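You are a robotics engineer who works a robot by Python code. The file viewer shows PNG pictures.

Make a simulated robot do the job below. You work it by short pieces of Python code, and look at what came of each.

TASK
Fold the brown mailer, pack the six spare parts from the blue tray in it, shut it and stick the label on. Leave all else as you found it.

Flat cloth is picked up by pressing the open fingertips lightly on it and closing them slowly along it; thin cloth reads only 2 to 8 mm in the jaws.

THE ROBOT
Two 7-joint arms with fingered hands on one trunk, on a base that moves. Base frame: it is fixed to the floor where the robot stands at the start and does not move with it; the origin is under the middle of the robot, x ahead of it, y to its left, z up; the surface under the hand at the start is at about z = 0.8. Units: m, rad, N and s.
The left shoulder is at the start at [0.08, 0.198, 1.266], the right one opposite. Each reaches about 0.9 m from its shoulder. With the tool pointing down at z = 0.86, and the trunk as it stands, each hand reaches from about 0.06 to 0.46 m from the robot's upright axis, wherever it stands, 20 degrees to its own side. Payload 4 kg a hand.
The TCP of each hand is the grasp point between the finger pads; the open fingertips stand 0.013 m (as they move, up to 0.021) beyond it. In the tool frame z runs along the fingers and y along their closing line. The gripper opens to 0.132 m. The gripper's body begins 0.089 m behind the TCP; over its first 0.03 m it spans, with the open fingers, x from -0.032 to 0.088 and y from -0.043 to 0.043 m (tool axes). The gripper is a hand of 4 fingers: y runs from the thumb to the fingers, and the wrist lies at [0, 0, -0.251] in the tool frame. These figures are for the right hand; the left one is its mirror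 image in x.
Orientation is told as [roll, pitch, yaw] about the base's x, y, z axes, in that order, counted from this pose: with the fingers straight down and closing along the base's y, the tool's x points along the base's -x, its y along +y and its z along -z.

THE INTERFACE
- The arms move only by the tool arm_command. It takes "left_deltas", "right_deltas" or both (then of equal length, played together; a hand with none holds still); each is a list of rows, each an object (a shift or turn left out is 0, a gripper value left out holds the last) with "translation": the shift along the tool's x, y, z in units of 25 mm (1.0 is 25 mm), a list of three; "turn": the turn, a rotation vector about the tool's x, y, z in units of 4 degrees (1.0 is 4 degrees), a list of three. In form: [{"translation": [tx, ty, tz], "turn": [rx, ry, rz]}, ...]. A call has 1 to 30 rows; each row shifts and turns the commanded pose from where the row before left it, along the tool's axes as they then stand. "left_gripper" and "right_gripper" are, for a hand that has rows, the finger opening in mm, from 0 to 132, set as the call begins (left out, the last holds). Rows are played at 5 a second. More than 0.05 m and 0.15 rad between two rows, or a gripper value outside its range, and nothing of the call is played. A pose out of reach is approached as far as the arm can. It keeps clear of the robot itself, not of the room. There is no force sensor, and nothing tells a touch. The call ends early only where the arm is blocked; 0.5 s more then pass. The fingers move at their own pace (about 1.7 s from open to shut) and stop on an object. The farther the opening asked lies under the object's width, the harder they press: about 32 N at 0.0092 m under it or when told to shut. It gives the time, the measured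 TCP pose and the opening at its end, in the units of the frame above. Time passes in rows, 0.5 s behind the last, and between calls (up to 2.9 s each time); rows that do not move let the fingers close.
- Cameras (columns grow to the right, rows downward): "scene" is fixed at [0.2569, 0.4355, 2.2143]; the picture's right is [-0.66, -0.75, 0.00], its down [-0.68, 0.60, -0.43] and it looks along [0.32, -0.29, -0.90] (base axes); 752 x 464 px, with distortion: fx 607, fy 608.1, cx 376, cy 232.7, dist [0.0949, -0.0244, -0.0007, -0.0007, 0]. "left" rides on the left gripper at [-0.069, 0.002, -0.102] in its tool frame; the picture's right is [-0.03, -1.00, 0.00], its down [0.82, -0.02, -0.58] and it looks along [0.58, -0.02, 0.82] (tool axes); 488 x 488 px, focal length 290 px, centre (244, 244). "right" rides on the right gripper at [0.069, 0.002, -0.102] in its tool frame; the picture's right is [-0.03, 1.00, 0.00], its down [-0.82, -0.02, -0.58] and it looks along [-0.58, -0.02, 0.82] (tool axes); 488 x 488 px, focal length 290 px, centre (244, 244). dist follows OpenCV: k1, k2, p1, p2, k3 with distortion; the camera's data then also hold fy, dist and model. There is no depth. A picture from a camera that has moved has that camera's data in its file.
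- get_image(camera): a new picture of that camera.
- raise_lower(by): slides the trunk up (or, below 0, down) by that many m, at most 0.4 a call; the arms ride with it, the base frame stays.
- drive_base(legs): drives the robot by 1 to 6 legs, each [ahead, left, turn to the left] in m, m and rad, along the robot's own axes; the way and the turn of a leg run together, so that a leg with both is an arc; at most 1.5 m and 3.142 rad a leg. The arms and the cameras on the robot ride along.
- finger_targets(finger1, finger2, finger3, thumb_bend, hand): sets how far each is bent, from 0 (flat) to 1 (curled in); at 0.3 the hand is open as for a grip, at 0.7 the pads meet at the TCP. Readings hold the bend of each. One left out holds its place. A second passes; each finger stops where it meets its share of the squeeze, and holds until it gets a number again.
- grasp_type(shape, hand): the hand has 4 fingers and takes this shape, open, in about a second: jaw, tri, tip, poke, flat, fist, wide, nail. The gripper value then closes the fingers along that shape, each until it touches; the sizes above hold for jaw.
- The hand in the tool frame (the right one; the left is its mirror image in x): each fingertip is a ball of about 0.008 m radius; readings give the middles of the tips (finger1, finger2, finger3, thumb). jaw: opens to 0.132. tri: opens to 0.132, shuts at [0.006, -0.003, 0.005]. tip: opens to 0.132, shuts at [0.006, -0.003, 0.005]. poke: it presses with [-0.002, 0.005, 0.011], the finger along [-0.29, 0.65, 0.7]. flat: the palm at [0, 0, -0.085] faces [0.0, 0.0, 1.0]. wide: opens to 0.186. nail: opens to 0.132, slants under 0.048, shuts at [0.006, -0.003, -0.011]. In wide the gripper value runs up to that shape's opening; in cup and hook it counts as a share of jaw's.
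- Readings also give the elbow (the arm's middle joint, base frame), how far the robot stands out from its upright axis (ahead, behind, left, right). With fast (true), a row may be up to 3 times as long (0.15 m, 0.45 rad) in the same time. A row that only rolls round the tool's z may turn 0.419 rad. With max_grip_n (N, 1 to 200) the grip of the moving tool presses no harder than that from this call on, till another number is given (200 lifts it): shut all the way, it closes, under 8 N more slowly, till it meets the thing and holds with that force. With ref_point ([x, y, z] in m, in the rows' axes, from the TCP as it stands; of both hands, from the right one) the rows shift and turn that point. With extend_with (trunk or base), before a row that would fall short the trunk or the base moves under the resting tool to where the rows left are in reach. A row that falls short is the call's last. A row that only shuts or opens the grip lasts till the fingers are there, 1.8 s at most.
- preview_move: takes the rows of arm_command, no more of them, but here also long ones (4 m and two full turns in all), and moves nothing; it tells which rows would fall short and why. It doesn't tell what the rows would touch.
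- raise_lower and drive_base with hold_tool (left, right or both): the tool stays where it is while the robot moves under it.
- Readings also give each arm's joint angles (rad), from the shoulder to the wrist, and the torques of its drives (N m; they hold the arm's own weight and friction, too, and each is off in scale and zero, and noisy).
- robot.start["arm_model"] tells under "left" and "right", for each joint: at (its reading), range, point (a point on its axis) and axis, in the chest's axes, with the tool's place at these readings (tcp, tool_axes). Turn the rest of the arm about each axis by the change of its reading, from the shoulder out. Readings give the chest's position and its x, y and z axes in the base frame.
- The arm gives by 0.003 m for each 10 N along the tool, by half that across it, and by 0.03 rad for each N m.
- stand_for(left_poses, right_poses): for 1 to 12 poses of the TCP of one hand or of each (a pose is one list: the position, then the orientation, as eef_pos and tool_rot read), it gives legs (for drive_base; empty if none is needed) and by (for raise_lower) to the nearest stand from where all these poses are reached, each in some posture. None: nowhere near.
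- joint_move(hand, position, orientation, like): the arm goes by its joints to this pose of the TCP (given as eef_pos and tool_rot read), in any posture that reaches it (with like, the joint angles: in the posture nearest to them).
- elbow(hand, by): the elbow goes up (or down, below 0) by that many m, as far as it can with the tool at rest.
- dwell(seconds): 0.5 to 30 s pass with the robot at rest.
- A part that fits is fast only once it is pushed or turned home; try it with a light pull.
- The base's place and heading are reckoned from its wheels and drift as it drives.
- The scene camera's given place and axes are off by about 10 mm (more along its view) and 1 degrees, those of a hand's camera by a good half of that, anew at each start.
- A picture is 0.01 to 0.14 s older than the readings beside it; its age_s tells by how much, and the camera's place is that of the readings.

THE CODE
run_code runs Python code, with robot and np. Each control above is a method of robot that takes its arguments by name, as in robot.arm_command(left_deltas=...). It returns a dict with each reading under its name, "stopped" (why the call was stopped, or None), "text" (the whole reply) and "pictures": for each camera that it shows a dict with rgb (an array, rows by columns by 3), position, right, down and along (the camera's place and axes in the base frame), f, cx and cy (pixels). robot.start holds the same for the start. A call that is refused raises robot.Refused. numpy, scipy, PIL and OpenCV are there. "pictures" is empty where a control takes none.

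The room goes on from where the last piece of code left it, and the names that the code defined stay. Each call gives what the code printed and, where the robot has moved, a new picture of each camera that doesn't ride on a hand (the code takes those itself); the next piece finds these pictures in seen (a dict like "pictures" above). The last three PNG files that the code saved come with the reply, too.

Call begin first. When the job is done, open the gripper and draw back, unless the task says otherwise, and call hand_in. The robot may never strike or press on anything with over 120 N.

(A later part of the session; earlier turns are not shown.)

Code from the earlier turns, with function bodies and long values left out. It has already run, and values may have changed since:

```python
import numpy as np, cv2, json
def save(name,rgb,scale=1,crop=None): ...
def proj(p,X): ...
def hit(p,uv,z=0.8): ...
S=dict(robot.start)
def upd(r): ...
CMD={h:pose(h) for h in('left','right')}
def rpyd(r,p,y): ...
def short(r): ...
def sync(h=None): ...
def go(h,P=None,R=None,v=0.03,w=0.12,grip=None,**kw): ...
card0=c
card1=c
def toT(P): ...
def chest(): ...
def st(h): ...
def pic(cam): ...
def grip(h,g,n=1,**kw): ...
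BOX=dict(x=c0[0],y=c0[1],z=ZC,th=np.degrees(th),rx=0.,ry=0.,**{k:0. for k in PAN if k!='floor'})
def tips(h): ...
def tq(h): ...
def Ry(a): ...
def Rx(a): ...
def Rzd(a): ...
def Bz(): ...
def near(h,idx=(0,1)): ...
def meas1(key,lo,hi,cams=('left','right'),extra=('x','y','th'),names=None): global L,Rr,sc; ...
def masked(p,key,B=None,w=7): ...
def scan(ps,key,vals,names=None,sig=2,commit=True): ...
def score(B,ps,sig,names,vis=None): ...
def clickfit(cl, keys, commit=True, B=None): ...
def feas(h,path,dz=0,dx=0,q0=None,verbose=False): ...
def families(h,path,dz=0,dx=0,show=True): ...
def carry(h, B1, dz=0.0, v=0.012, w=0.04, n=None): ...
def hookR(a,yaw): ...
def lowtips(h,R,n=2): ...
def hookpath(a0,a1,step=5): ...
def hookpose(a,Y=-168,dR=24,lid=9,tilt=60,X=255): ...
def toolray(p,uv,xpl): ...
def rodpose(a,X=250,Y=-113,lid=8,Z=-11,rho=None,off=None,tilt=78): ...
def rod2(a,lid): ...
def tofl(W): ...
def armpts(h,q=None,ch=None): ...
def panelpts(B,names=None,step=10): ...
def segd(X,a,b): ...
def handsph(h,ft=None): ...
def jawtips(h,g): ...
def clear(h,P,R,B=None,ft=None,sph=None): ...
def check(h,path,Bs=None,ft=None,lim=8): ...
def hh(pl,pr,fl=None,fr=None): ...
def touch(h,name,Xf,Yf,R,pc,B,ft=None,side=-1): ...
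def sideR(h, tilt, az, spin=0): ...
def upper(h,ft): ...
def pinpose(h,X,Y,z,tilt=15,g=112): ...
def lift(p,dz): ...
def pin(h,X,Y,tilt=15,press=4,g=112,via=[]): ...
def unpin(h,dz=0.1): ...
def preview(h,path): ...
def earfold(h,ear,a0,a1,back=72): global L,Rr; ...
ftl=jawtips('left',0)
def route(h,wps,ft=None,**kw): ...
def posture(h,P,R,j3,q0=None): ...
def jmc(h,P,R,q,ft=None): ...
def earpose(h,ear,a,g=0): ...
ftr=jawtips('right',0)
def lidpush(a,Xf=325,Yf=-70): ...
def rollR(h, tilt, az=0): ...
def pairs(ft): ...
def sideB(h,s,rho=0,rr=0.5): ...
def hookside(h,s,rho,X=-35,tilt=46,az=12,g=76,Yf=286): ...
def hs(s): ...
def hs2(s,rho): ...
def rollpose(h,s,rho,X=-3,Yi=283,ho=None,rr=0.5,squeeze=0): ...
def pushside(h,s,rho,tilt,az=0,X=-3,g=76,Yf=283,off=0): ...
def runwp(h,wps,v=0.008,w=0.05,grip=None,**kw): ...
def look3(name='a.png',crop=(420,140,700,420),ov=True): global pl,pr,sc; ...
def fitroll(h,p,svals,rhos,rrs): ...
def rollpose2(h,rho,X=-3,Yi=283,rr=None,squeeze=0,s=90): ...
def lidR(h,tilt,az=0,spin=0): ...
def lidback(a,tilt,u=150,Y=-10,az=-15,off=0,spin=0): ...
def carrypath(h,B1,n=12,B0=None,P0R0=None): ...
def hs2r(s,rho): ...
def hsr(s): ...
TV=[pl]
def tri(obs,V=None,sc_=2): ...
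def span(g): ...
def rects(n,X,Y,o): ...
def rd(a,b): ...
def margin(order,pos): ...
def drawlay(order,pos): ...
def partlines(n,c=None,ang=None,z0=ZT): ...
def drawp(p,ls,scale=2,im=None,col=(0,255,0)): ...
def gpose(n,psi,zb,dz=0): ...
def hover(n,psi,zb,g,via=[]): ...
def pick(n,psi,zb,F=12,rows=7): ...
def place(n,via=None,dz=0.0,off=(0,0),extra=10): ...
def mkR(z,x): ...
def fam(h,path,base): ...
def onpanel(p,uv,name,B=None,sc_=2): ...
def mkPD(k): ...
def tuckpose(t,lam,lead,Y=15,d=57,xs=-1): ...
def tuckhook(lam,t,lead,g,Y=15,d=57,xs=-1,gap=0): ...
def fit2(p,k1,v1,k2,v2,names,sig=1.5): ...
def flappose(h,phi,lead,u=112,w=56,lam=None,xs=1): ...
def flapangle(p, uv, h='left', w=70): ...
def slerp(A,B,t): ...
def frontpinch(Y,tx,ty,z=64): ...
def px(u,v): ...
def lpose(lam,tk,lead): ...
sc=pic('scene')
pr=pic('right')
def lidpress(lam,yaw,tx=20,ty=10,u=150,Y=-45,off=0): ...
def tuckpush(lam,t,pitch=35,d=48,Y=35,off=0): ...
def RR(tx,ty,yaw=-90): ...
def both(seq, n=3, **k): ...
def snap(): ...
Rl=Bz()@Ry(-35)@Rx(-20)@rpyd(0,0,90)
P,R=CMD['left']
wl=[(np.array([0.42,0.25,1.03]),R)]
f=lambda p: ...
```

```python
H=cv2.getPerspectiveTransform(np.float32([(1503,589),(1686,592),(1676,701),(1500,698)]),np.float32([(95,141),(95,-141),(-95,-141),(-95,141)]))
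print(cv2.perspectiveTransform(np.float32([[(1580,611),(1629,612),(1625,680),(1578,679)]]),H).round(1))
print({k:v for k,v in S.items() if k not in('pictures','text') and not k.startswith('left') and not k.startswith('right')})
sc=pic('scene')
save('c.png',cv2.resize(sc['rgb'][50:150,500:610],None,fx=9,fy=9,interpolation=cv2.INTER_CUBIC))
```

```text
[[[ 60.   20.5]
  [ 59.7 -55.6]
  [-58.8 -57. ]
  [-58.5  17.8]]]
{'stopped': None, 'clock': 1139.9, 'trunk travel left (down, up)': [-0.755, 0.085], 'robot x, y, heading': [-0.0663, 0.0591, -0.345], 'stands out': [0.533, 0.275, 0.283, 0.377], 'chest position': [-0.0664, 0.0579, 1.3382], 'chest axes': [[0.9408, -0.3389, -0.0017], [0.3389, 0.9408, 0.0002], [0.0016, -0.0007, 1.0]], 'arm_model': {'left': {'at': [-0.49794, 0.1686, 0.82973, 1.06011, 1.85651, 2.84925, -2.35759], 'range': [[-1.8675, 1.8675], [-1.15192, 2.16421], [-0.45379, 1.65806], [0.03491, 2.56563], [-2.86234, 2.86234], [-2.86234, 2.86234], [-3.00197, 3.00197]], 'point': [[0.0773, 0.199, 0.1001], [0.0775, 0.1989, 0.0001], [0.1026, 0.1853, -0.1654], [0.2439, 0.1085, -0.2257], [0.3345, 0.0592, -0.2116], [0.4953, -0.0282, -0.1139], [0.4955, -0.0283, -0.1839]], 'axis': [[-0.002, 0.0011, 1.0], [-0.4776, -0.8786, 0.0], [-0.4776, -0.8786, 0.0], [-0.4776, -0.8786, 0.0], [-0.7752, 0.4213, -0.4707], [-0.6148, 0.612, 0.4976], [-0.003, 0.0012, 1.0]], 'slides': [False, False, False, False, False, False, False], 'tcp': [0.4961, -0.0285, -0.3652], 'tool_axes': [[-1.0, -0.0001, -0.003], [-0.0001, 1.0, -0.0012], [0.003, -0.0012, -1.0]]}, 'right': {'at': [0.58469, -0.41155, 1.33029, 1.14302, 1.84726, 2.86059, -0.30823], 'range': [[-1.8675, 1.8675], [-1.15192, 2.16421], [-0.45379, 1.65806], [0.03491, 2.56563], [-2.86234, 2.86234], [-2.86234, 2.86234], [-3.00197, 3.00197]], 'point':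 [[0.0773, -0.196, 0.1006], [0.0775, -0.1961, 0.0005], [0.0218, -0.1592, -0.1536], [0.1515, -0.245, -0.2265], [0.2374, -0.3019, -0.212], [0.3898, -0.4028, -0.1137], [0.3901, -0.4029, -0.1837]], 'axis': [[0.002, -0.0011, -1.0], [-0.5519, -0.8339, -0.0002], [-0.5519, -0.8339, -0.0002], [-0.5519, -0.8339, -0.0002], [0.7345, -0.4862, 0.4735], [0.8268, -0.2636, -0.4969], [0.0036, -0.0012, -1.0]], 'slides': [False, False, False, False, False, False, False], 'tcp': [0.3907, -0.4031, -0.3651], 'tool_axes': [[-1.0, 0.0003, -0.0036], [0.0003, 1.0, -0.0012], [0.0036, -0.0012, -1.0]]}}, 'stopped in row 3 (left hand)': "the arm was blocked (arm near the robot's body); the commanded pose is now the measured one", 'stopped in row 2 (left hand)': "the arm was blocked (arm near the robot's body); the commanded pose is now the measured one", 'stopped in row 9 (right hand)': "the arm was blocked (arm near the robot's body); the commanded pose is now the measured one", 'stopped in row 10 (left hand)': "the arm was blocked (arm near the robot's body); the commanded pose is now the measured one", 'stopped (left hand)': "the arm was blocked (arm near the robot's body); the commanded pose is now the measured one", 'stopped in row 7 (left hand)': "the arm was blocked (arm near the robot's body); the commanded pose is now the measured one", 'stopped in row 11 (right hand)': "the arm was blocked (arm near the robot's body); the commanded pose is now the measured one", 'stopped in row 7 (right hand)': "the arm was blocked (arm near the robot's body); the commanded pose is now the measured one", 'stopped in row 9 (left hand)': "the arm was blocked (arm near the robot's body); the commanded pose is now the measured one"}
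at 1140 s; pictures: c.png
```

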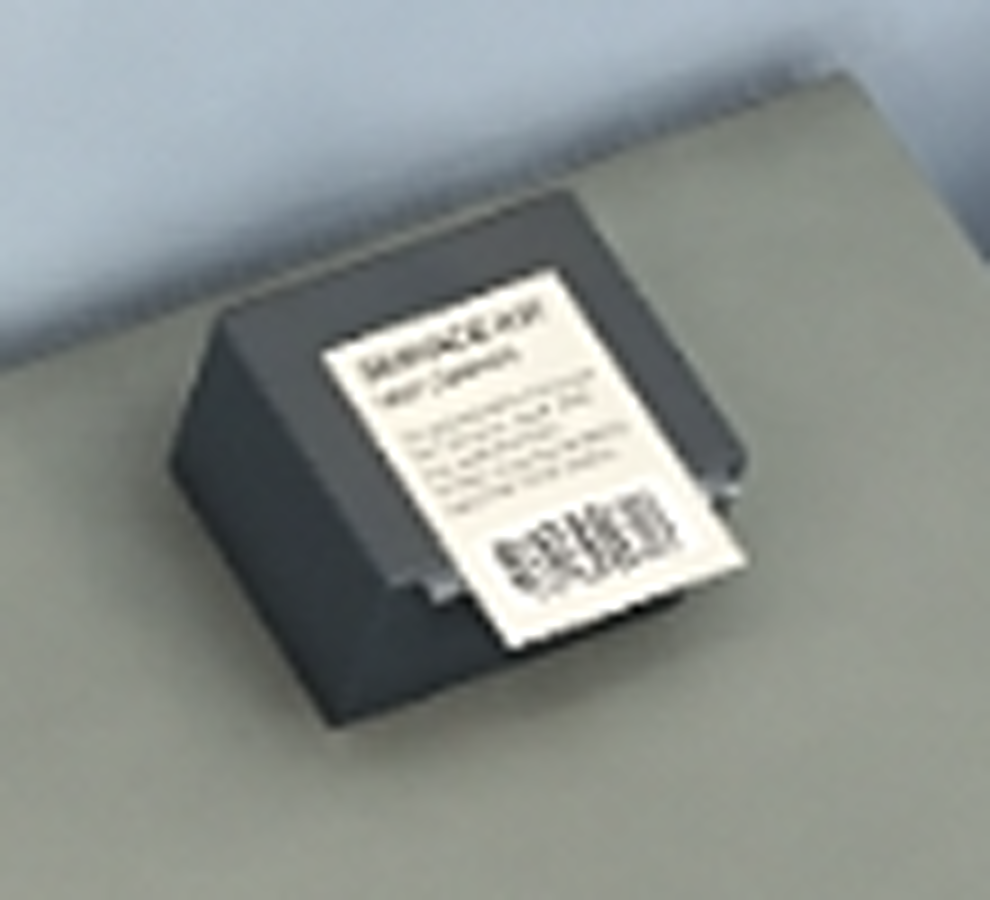

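```python
def sp(u,v): return (500+(u+0.5)/9-0.5,50+(v+0.5)/9-0.5)
b=hit(sc,sp(335,728),0.799)[0]; print('bottom',b)
for z in (0.87,0.88,0.89,0.9,0.91): print(z,hit(sc,sp(390,585),z).round(3))
for z in (0.89,):
    for uv in [(322,350),(553,268),(748,563),(514,650),(225,315),(568,188),(748,462)]: print(uv,hit(sc,sp(*uv),z).round(3))
for xs,nm in ((1,'cam left'),(-1,'cam right')):
    R=mkR(np.array([np.cos(0.1),0,-np.sin(0.1)]),np.array([0,xs,0.]))
    for base in [(-0.09,0.087,1.1),(-0.05,-0.05,1.2),(0.0,-0.1,1.25),(0.0,-0.1,1.15)]:
        print(nm,base); o=fam('right',[(np.array([0.74,-0.30,0.9]),R),(np.array([0.83,-0.30,0.89]),R)],base)
```

```text
bottom [ 0.8242 -0.2183  0.799 ]
0.87 [[ 0.825 -0.218  0.87 ]]
0.88 [[ 0.819 -0.212  0.88 ]]
0.89 [[ 0.814 -0.206  0.89 ]]
0.9 [[ 0.809 -0.201  0.9  ]]
0.91 [[ 0.803 -0.195  0.91 ]]
(322, 350) [[ 0.895 -0.229  0.89 ]]
(553, 268) [[ 0.894 -0.305  0.89 ]]
(748, 563) [[ 0.78  -0.302  0.89 ]]
(514, 650) [[ 0.78  -0.227  0.89 ]]
(225, 315) [[ 0.918 -0.209  0.89 ]]
(568, 188) [[ 0.918 -0.323  0.89 ]]
(748, 462) [[ 0.81 -0.32  0.89]]
cam left (-0.09, 0.087, 1.1)
     0.0057 [ 0.35  0.37  0.84  0.5   1.13 -0.5  -0.86] [ 0.3   1.22 -0.11  0.28  1.86 -0.36 -1.72] j2min 0.37
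     0.0057 [ 0.35  0.38  1.09  0.09 -1.93  0.43  1.69] [ 0.3   1.22 -0.11  0.28 -1.47  0.36  1.24] j2min 0.38
cam left (-0.05, -0.05, 1.2)
     0.0001 [ 0.11  0.01  1.25  0.12 -0.97  0.16  0.88] [ 0.09  0.65  0.37  0.36 -0.83  0.16  0.74] j2min 0.01
     0.0001 [ 0.11  0.22  0.37  1.13  0.52 -0.31 -0.36] [ 0.09  0.84 -0.2   0.84  1.41 -0.11 -1.36] j2min 0.22
cam left (0.0, -0.1, 1.25)
     0.0002 [ 0.    0.02  0.41  1.19  0.09 -0.18 -0.01] [-0.    0.64 -0.21  1.05  0.43 -0.02 -0.42] j2min 0.02
     0.0001 [ 0.   -0.19  0.99  0.66 -0.66  0.01  0.65] [-0.    0.5   0.1   0.86 -0.6   0.01  0.6 ] j2min -0.19
cam left (0.0, -0.1, 1.15)
     0.0002 [ 0.   -0.37  1.61  0.29  0.16 -0.07 -0.12] [-0.    0.18  1.1   0.22  0.2  -0.04 -0.18] j2min -0.37
     0.0022 [ 0.01 -0.37  1.61  0.28 -2.81  0.06  2.78] [-0.    0.19  1.12  0.18 -2.79  0.02  2.78] j2min -0.37
cam right (-0.09, 0.087, 1.1)
     0.0048 [ 0.35  0.45  0.53  0.83  0.98 -0.57  2.48] [ 0.3   1.35 -0.34  0.38  1.88 -0.37  1.4 ] j2min 0.45
     0.007 [ 0.35  0.37  1.05  0.17 -2.01  0.44 -1.37] [ 0.3   1.23 -0.11  0.28 -1.47  0.36 -1.9 ] j2min 0.37
cam right (-0.05, -0.05, 1.2)
     0.0 [ 0.11 -0.    1.12  0.35  1.61 -0.13  1.59] [ 0.09  0.7   0.13  0.62  1.76 -0.11  1.43] j2min -0.0
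     0.0001 [ 0.11  0.01  1.25  0.12  2.25 -0.16  0.96] [ 0.09  0.65  0.37  0.35  2.39 -0.16  0.81] j2min 0.01
cam right (0.0, -0.1, 1.25)
     0.0 [ 0.   -0.18  0.97  0.68  1.92 -0.01  1.22] [-0.    0.52  0.05  0.9   1.94 -0.01  1.2 ] j2min -0.18
     0.0001 [ 0.   -0.18  0.97  0.68 -1.09  0.01 -2.06] [-0.    0.51  0.06  0.9  -1.06  0.01 -2.08] j2min -0.18
cam right (0.0, -0.1, 1.15)
     0.0009 [ 0.   -0.37  1.61  0.29  0.22 -0.07  2.95] [-0.    0.18  1.11  0.2   0.24 -0.03  2.91] j2min -0.37
     0.0023 [ 0.01 -0.36  1.61  0.28 -2.81  0.06 -0.36] [-0.    0.19  1.12  0.18 -2.79  0.02 -0.36] j2min -0.36
at 1140 s; pictures: none, as the robot has not moved
```

```python
def fwd(pitch,az=0,roll=0): return Rzd(az)@Ry(-(90-pitch))@rpyd(0,0,-90+roll)
for base in [(-0.02,0.02,1.2),(-0.02,0.05,1.2),(-0.02,0.02,1.25)]:
    print(base); o=fam('right',[(np.array([0.70,-0.275,0.92]),fwd(12)),(np.array([0.80,-0.275,0.872]),fwd(12))],base)
wr=[(np.array([0.50,-0.2,1.07]),RR(15,35,-45)),(np.array([0.58,-0.26,1.10]),fwd(30))]
path=route('right',wr,jawtips('right',100),run=False); w,Q=feas('right',path); print(w,Q[::2].round(2))
wl=[(np.array([0.50,0.27,1.15]),CMD['left'][1])]
path=route('left',wl,ftl,run=False); w,Q=feas('left',path); print(w,Q[::2].round(2))
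```

```text
(-0.02, 0.02, 1.2)
     0.0 [ 0.24 -0.29  1.16  0.86  0.71 -0.51 -0.45] [ 0.19  0.28  0.65  0.61  0.88 -0.31 -0.75] j2min -0.29
     0.0001 [ 0.24 -0.39  1.59  0.34 -2.31  0.35  2.1 ] [ 0.19  0.25  0.85  0.35 -2.1   0.25  1.95] j2min -0.39
(-0.02, 0.05, 1.2)
     0.0 [ 0.3  -0.24  1.11  0.87  0.84 -0.57 -0.55] [ 0.25  0.33  0.6   0.62  1.03 -0.36 -0.88] j2min -0.24
     0.0001 [ 0.3  -0.34  1.59  0.26 -2.16  0.4   1.92] [ 0.25  0.3   0.84  0.3  -1.95  0.3   1.76] j2min -0.34
(-0.02, 0.02, 1.25)
     0.0 [ 0.24 -0.25  1.05  0.81  0.87 -0.4  -0.69] [ 0.19  0.43  0.31  0.71  1.2  -0.24 -1.11] j2min -0.25
     0.0001 [ 0.24 -0.31  1.57  0.08 -1.62  0.27  1.43] [ 0.19  0.36  0.65  0.31 -1.43  0.22  1.28] j2min -0.31
  clearance right 15 {}
5.096489295089204e-06 [[ 0.34 -0.36  1.31  1.18  1.51 -2.47 -0.65]
 [ 0.37 -0.3   1.27  1.18  1.41 -2.34 -0.57]
 [ 0.39 -0.23  1.23  1.17  1.3  -2.21 -0.47]
 [ 0.39 -0.16  1.2   1.15  1.18 -2.09 -0.35]
 [ 0.41 -0.16  1.15  1.2   1.1  -1.91 -0.3 ]
 [ 0.41 -0.16  1.11  1.23  1.01 -1.72 -0.22]
 [ 0.4  -0.16  1.07  1.24  0.89 -1.53 -0.12]
 [ 0.38 -0.15  1.03  1.24  0.75 -1.35  0.02]]
  clearance left 5 {}
2.393830677890728e-06 [[ 0.08 -0.77  1.32  1.59  0.78 -1.67 -2.74]
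 [ 0.1  -0.62  1.44  1.43  0.85 -1.81 -2.66]
 [ 0.12 -0.43  1.53  1.23  0.92 -1.92 -2.59]]
at 1140 s; pictures: scene
```

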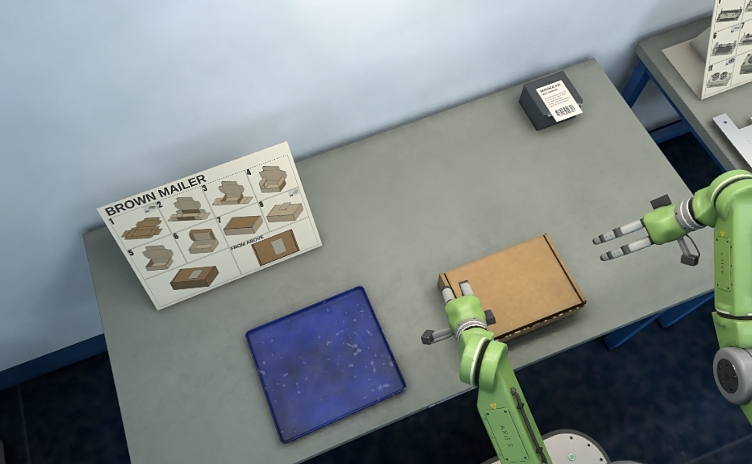

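```python
ok=route('right',wr,jawtips('right',100),grip=70); ok2=route('left',wl,ftl)
if ok and ok2:
    r=upd(robot.drive_base(legs=[[0.07,-0.045,0.0]])); short(r); sync(); print(chest()[0])
    r=upd(robot.raise_lower(by=float(1.21-chest()[0][2]))); short(r); sync(); print(chest()[0])
print(st('left'));print(st('right'))
print({k:toT(v).round(3) for k,v in S.items() if 'elbow' in k})
look3(ov=False,crop=(440,30,720,310))
```

```text
clearance right 15 {}
right P=[ 0.5799 -0.259   1.1   ] rpy=[ 60.   -0.2 -89.9] grip=0.0698 err [-0.1  1.   0. ] [ 0.38 -0.17  1.05  1.24  0.74 -1.33  0.01]
  clearance left 5 {}
left P=[0.4981 0.2705 1.1487] rpy=[-44.9   9.3  81.6] grip=0.0001 err [-1.9  0.5 -1.3] [ 0.12 -0.45  1.51  1.27  0.91 -1.9  -2.6 ]
[-0.0167  0.043   1.3446]
[-0.0211  0.0455  1.2131]
left P=[0.5677 0.225  1.0143] rpy=[-45.    9.5  81.5] grip=0.0001
right P=[ 0.6485 -0.3039  0.9644] rpy=[ 60.2  -0.1 -90. ] grip=0.0698
{'left_elbow': array([0.147, 0.254, 1.008]), 'right_elbow': array([ 0.169, -0.198,  0.966])}
at 1149 s; pictures: scene, a.png, s.png
```

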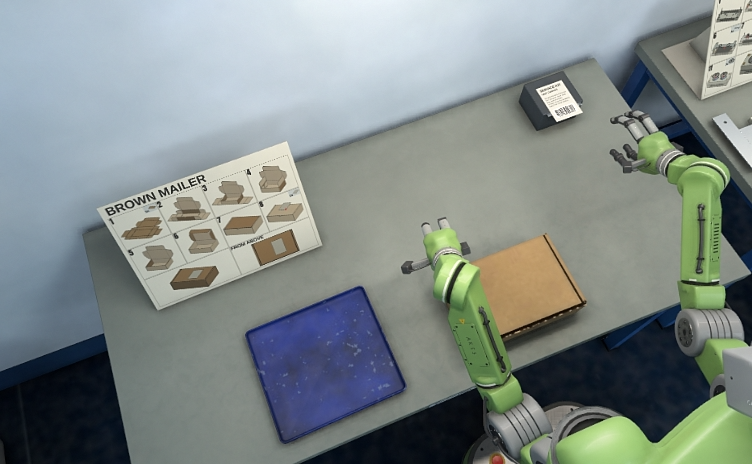

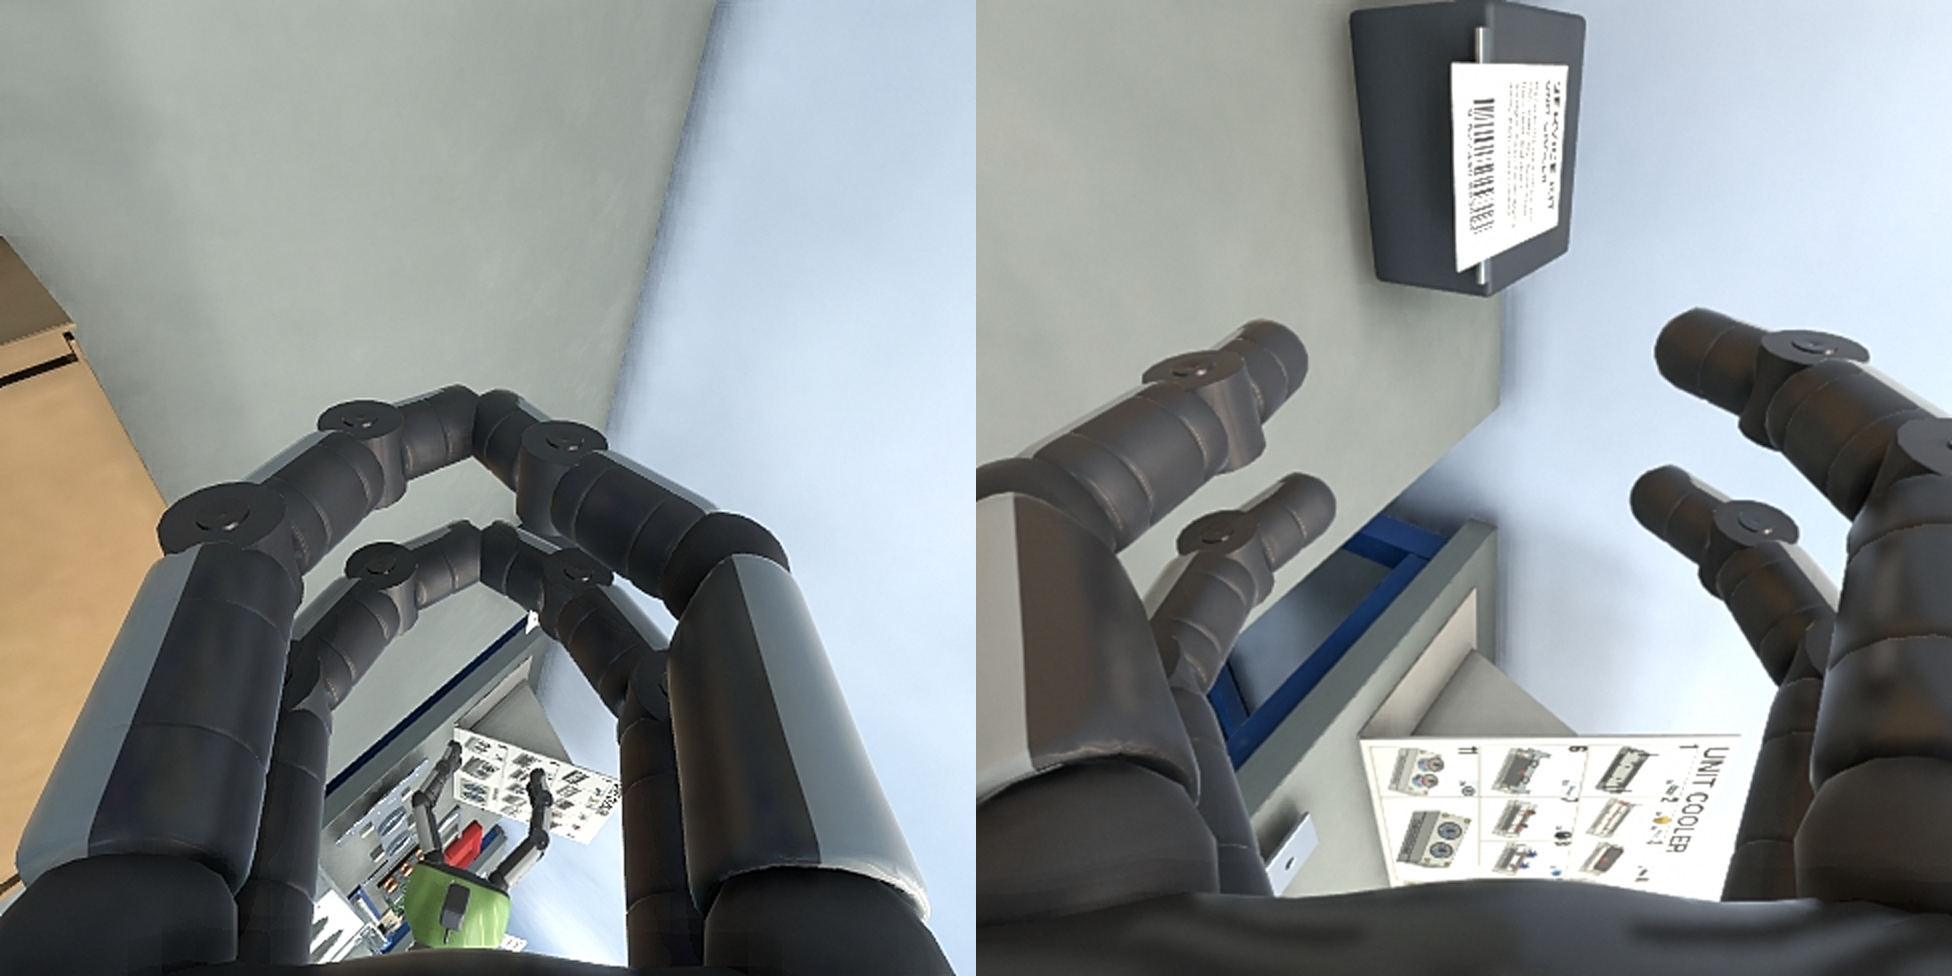

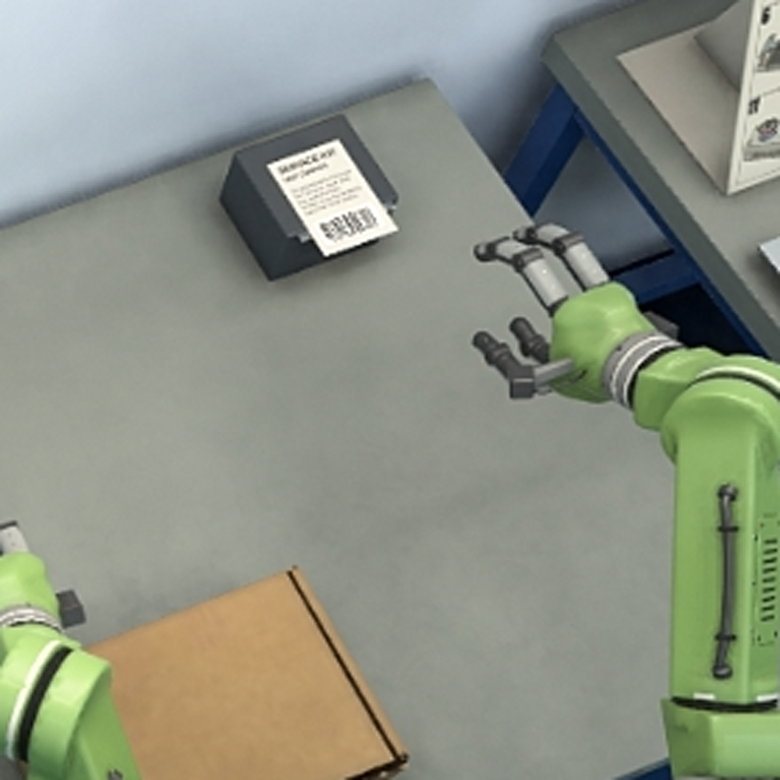

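```python
LV=[pr]
ft70r=jawtips('right',70)
ok=route('right',[(np.array([0.74,-0.27,0.98]),fwd(48))],ft70r,v=0.02); robot.dwell(seconds=0.5); LV.append(pic('right'))
ok=route('right',[(np.array([0.72,-0.275,0.91]),fwd(18))],ft70r,v=0.02); robot.dwell(seconds=0.5); LV.append(pic('right'))
save('a.png',np.hstack([f(LV[1]),f(LV[2])]))
print({k:toT(v).round(3) for k,v in S.items() if 'elbow' in k})
```

```text
clearance right 5 {}
right P=[ 0.7396 -0.2707  0.9803] rpy=[ 42.    0.1 -89.8] grip=0.0698 err [-0.4 -0.7  0.3] [ 0.22  0.42  0.94  0.69  0.63 -1.59  0.26]
  clearance right 5 {}
right P=[ 0.7203 -0.274   0.9117] rpy=[ 71.8  -0.1 -90.1] grip=0.0698 err [0.3 1.  1.7] [ 0.27 -0.01  0.75  1.1   0.64 -0.74 -0.26]
{'left_elbow': array([0.149, 0.252, 1.01 ]), 'right_elbow': array([ 0.187, -0.189,  0.946])}
at 1153 s; pictures: scene, a.png
```

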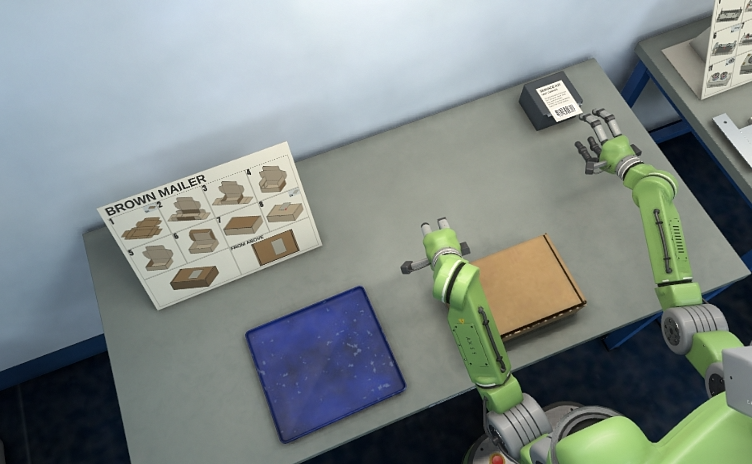

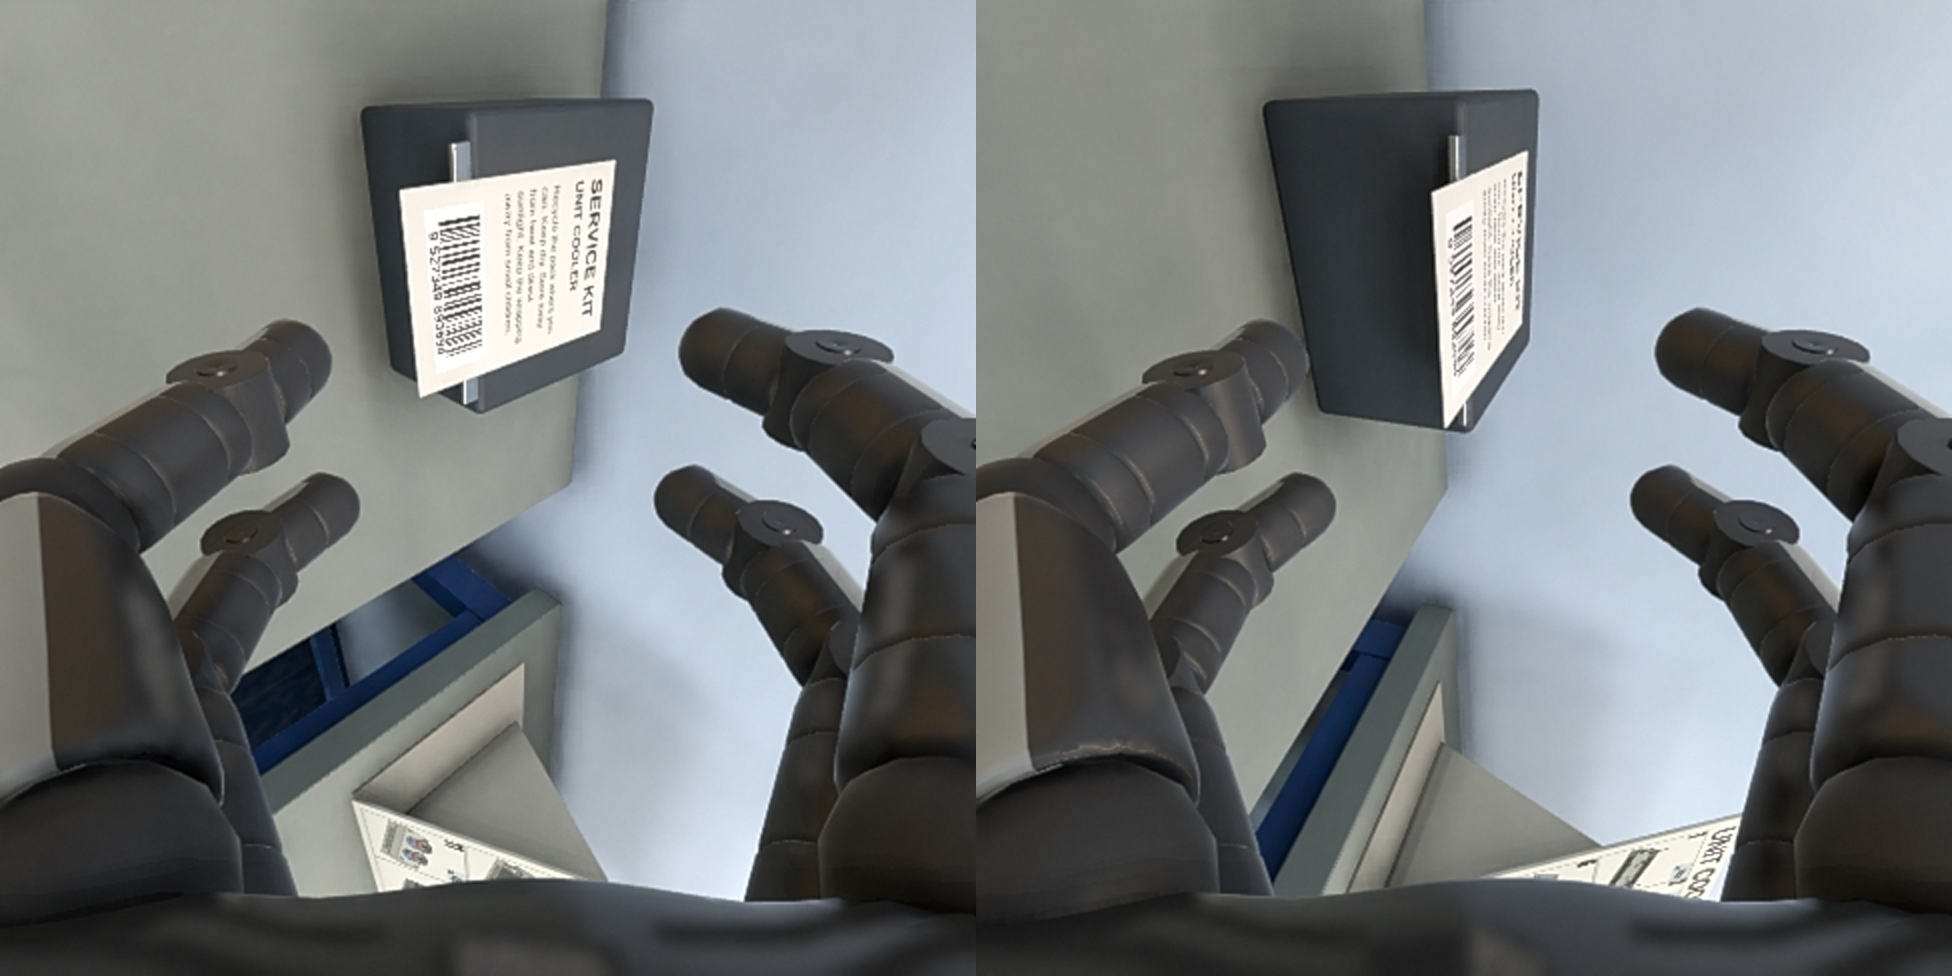

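```python
obs={'nearL':{0:(1451-976,62),1:(399,189),2:(1432-976,190)},
'nearR':{0:(1457-976,272),1:(420,397),2:(1445-976,428)},
'farL':{0:(1568-976,66),1:(616,160),2:(1528-976,151)},
'farR':{0:(1557-976,224),1:(599,330),2:(1521-976,323)},
'barL':{0:(1476-976,28),1:(451,143),2:(1451-976,136)},
'dispBL':{0:(1350-976,12),1:(361,108),2:(1264-976,104)}}
LC={}
for k,o in obs.items():
    X,e=tri(o,LV); LC[k]=X; print(k,X.round(4),e)
print(ftr)
```

```text
nearL [ 0.7888 -0.2371  0.8764] [1.3 2.5 1.7]
nearR [ 0.7883 -0.3138  0.8762] [0.7 1.2 0.8]
farL [ 0.9033 -0.2387  0.8778] [1.2 1.9 1. ]
farR [ 0.9011 -0.3144  0.8774] [2.1 2.4 1.5]
barL [ 0.8144 -0.2259  0.8735] [1.  2.1 1.2]
dispBL [ 0.8229 -0.2164  0.8035] [1.2 1.4 1.1]
[[ 0.018  0.008  0.005]
 [-0.018  0.008  0.005]
 [-0.018 -0.008  0.005]
 [ 0.018 -0.008  0.005]]
at 1153 s; pictures: none, as the robot has not moved
```

```python
RG=fwd(6,-0.8)
G=np.array([0.8005,-0.2757,0.8765])-RG@[0,0,0.005]
wps=[(G+[-0.04,0,0.004],RG)]
print(feas('right',wps+[(G,RG)]))
ok=route('right',wps,jawtips('right',34),v=0.012,w=0.06,grip=34)
print({k:toT(v).round(3) for k,v in S.items() if 'elbow' in k})
robot.dwell(seconds=0.5); pr=pic('right'); sc=pic('scene')
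im=f(pr)
for k in ('nearL','nearR','farL','farR'):
    u=proj(pr,LC[k][None])[0]; cv2.circle(im,tuple(int(round(a)) for a in (u+0.5)*2-0.5),4,(255,0,255),1)
save('a.png',np.hstack([im,cv2.resize(sc['rgb'][40:280,480:720],(976,976),interpolation=cv2.INTER_CUBIC)]))
```

```text
(np.float64(1.925456233955828e-06), array([[ 0.2562,  0.2418,  0.3118,  1.0705,  1.0916, -0.3409, -0.9254],
       [ 0.2356,  0.4746,  0.1151,  0.9621,  1.2769, -0.2817, -1.1486]]))
  clearance right 4 {}
right P=[ 0.7565 -0.275   0.8788] rpy=[ 83.9   0.  -91. ] grip=0.0304 err [ 1.   0.6 -2.2] [ 0.26  0.23  0.33  1.06  1.08 -0.34 -0.92]
{'left_elbow': array([0.149, 0.252, 1.01 ]), 'right_elbow': array([ 0.211, -0.193,  0.928])}
at 1155 s; pictures: scene, a.png
```

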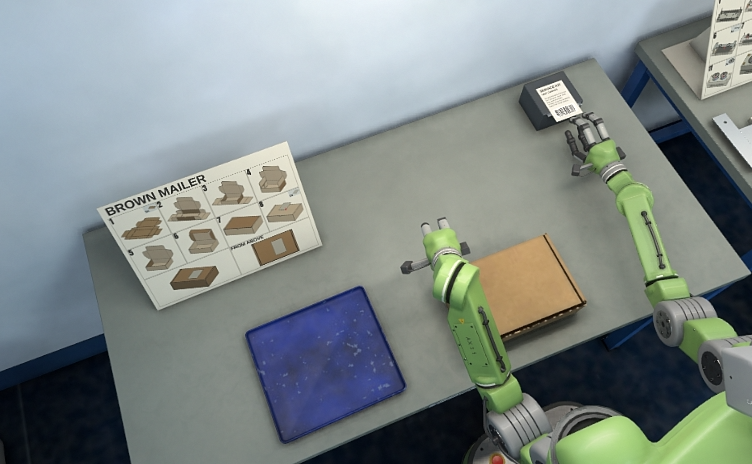

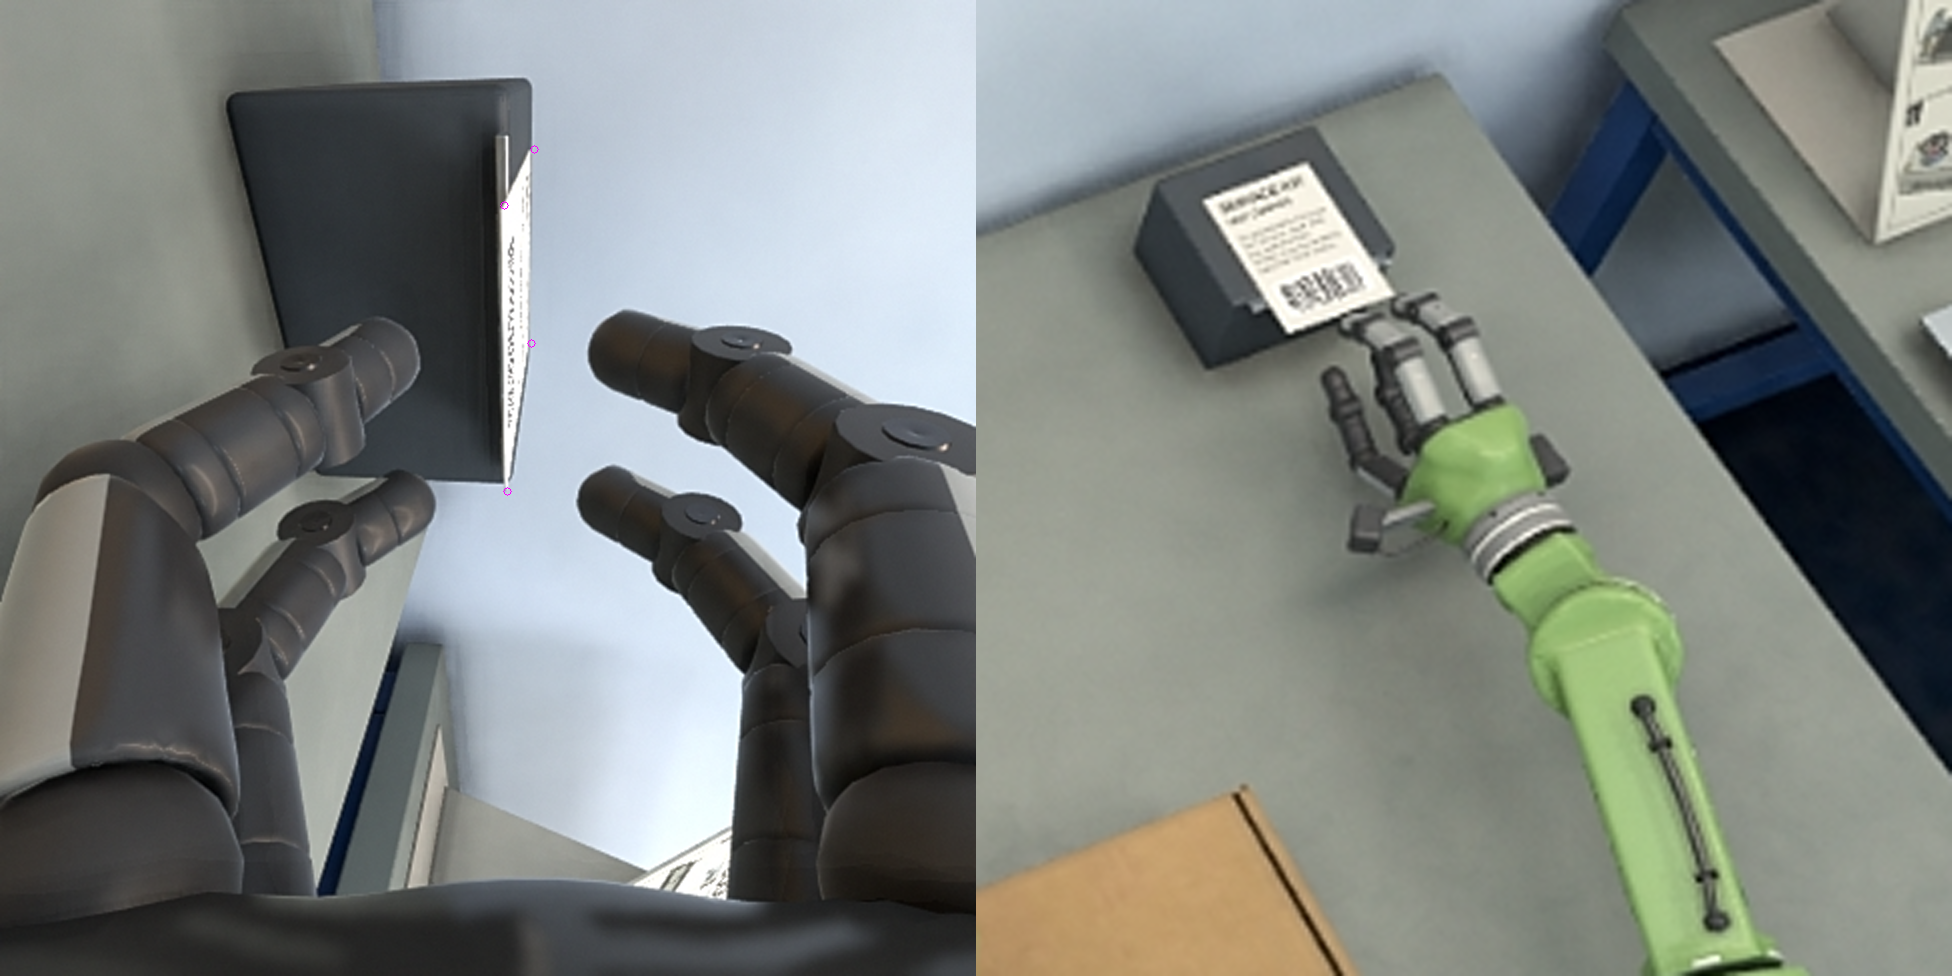

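```python
go('right',G+[0,0,0.0003],RG,v=0.006)
robot.dwell(seconds=0.5); p0=pic('right')
print(tips('right').round(4))
grip('right',0,10,max_grip_n=20)
print(st('right'),tips('right').round(4))
pr=pic('right')
save('a.png',np.hstack([f(p0),f(pr)]))
```

```text
right P=[ 0.7952 -0.2765  0.8781] rpy=[ 83.9   0.1 -90.9] grip=0.0331 err [-0.3 -0.9  0.8]
[[ 0.8035 -0.2587  0.902 ]
 [ 0.8028 -0.2948  0.9014]
 [ 0.7972 -0.2946  0.8521]
 [ 0.7981 -0.2591  0.8522]]
right P=[ 0.7953 -0.2764  0.8785] rpy=[ 83.9   0.  -90.9] grip=0.0006 [[ 0.8017 -0.2583  0.8818]
 [ 0.8002 -0.2951  0.8827]
 [ 0.7983 -0.2946  0.8734]
 [ 0.7992 -0.2584  0.8715]]
at 1161 s; pictures: scene, a.png
```

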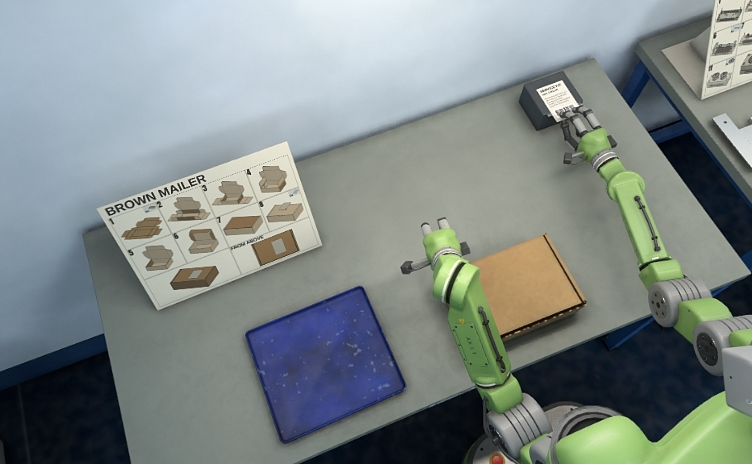

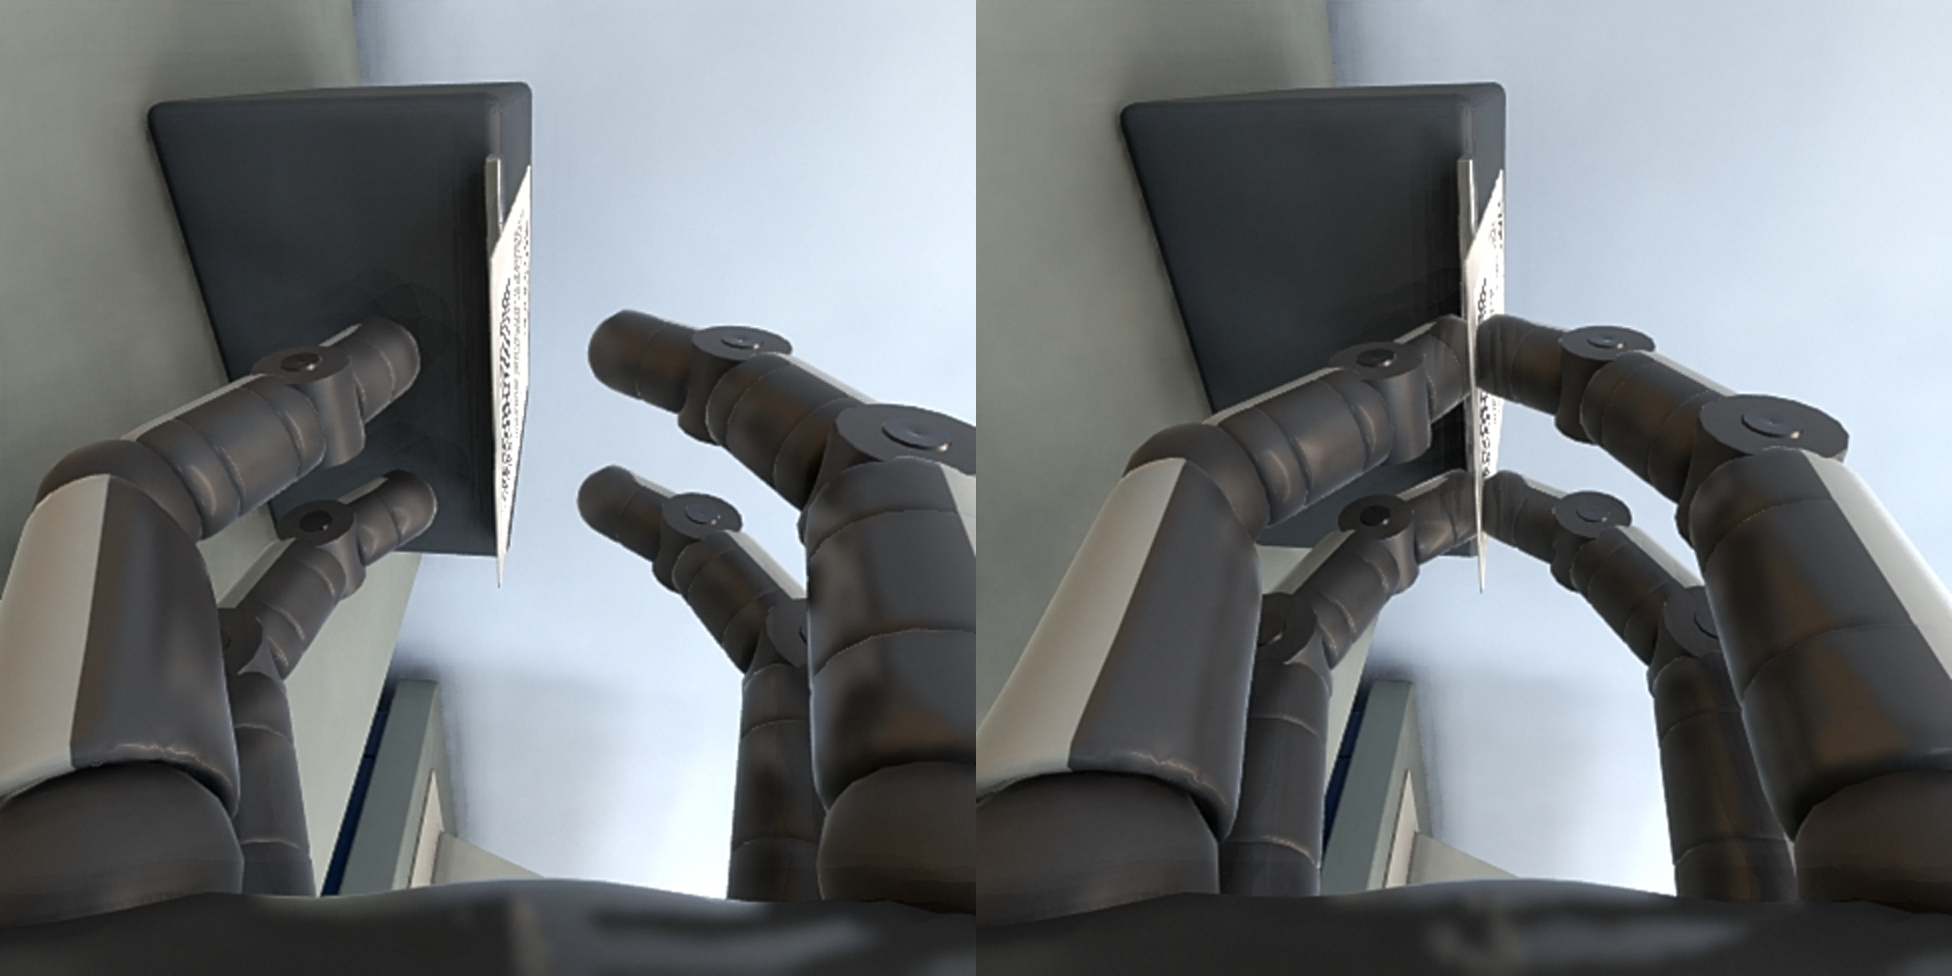

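```python
s0=pic('scene')
go('right',G+[-0.025,0,0.006],RG,v=0.003)
print(tq('right'))
pr=pic('right'); sc=pic('scene')
cr=lambda p:cv2.resize(p['rgb'][50:172,500:622],(488,488),interpolation=cv2.INTER_CUBIC)
save('a.png',np.hstack([f(pr),np.vstack([cr(s0),cr(sc)])]))
```

```text
right P=[ 0.7713 -0.2773  0.8824] rpy=[ 83.8   0.  -90.9] grip=0.0006 err [ 0.8 -1.7 -0.6]
[-1.01 13.82 12.46  6.52  0.59  0.44 -0.04]
at 1163 s; pictures: scene, a.png
```

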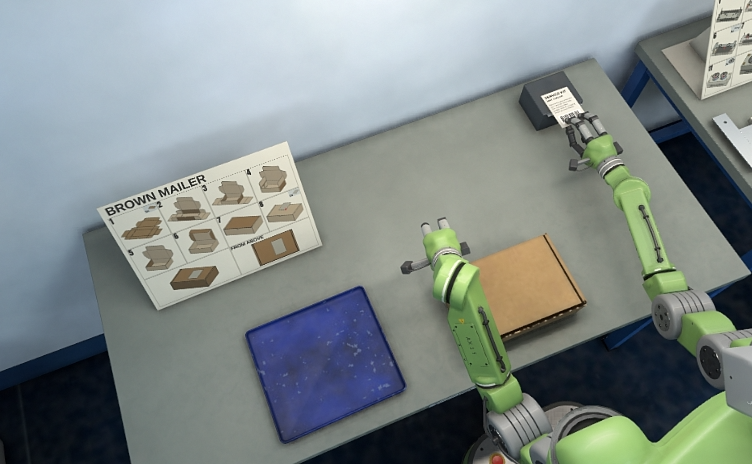

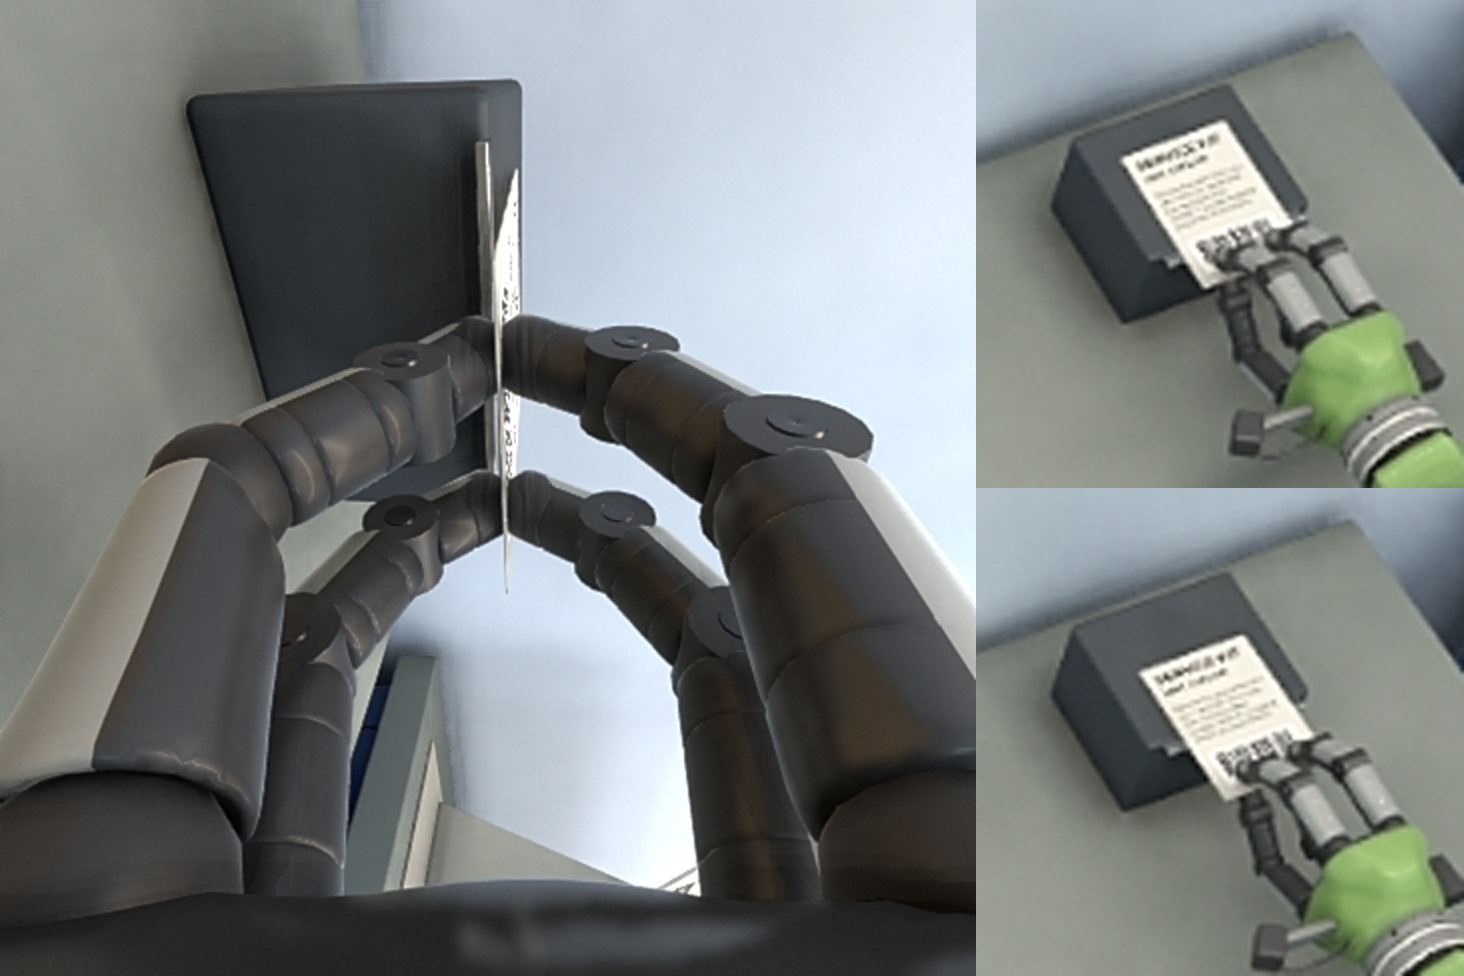

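```python
runwp('right',[(G+[-0.05,0,0.025],RG),(G+[-0.10,0,0.07],fwd(12,0))],v=0.008,w=0.04)
pr=pic('right'); sc=pic('scene')
save('a.png',np.hstack([f(pr),cv2.resize(sc['rgb'][40:280,480:720],(976,976),interpolation=cv2.INTER_CUBIC)]))
```

```text
right P=[ 0.6958 -0.2775  0.9468] rpy=[ 78.2   0.2 -90.1] grip=0.0006 err [ 0.3 -1.9 -0.2] [ 0.3  -0.11  0.76  1.25  0.73 -0.72 -0.34] [-0.85 10.02 12.85  6.32  0.71  0.78  0.  ]
at 1166 s; pictures: scene, a.png
```

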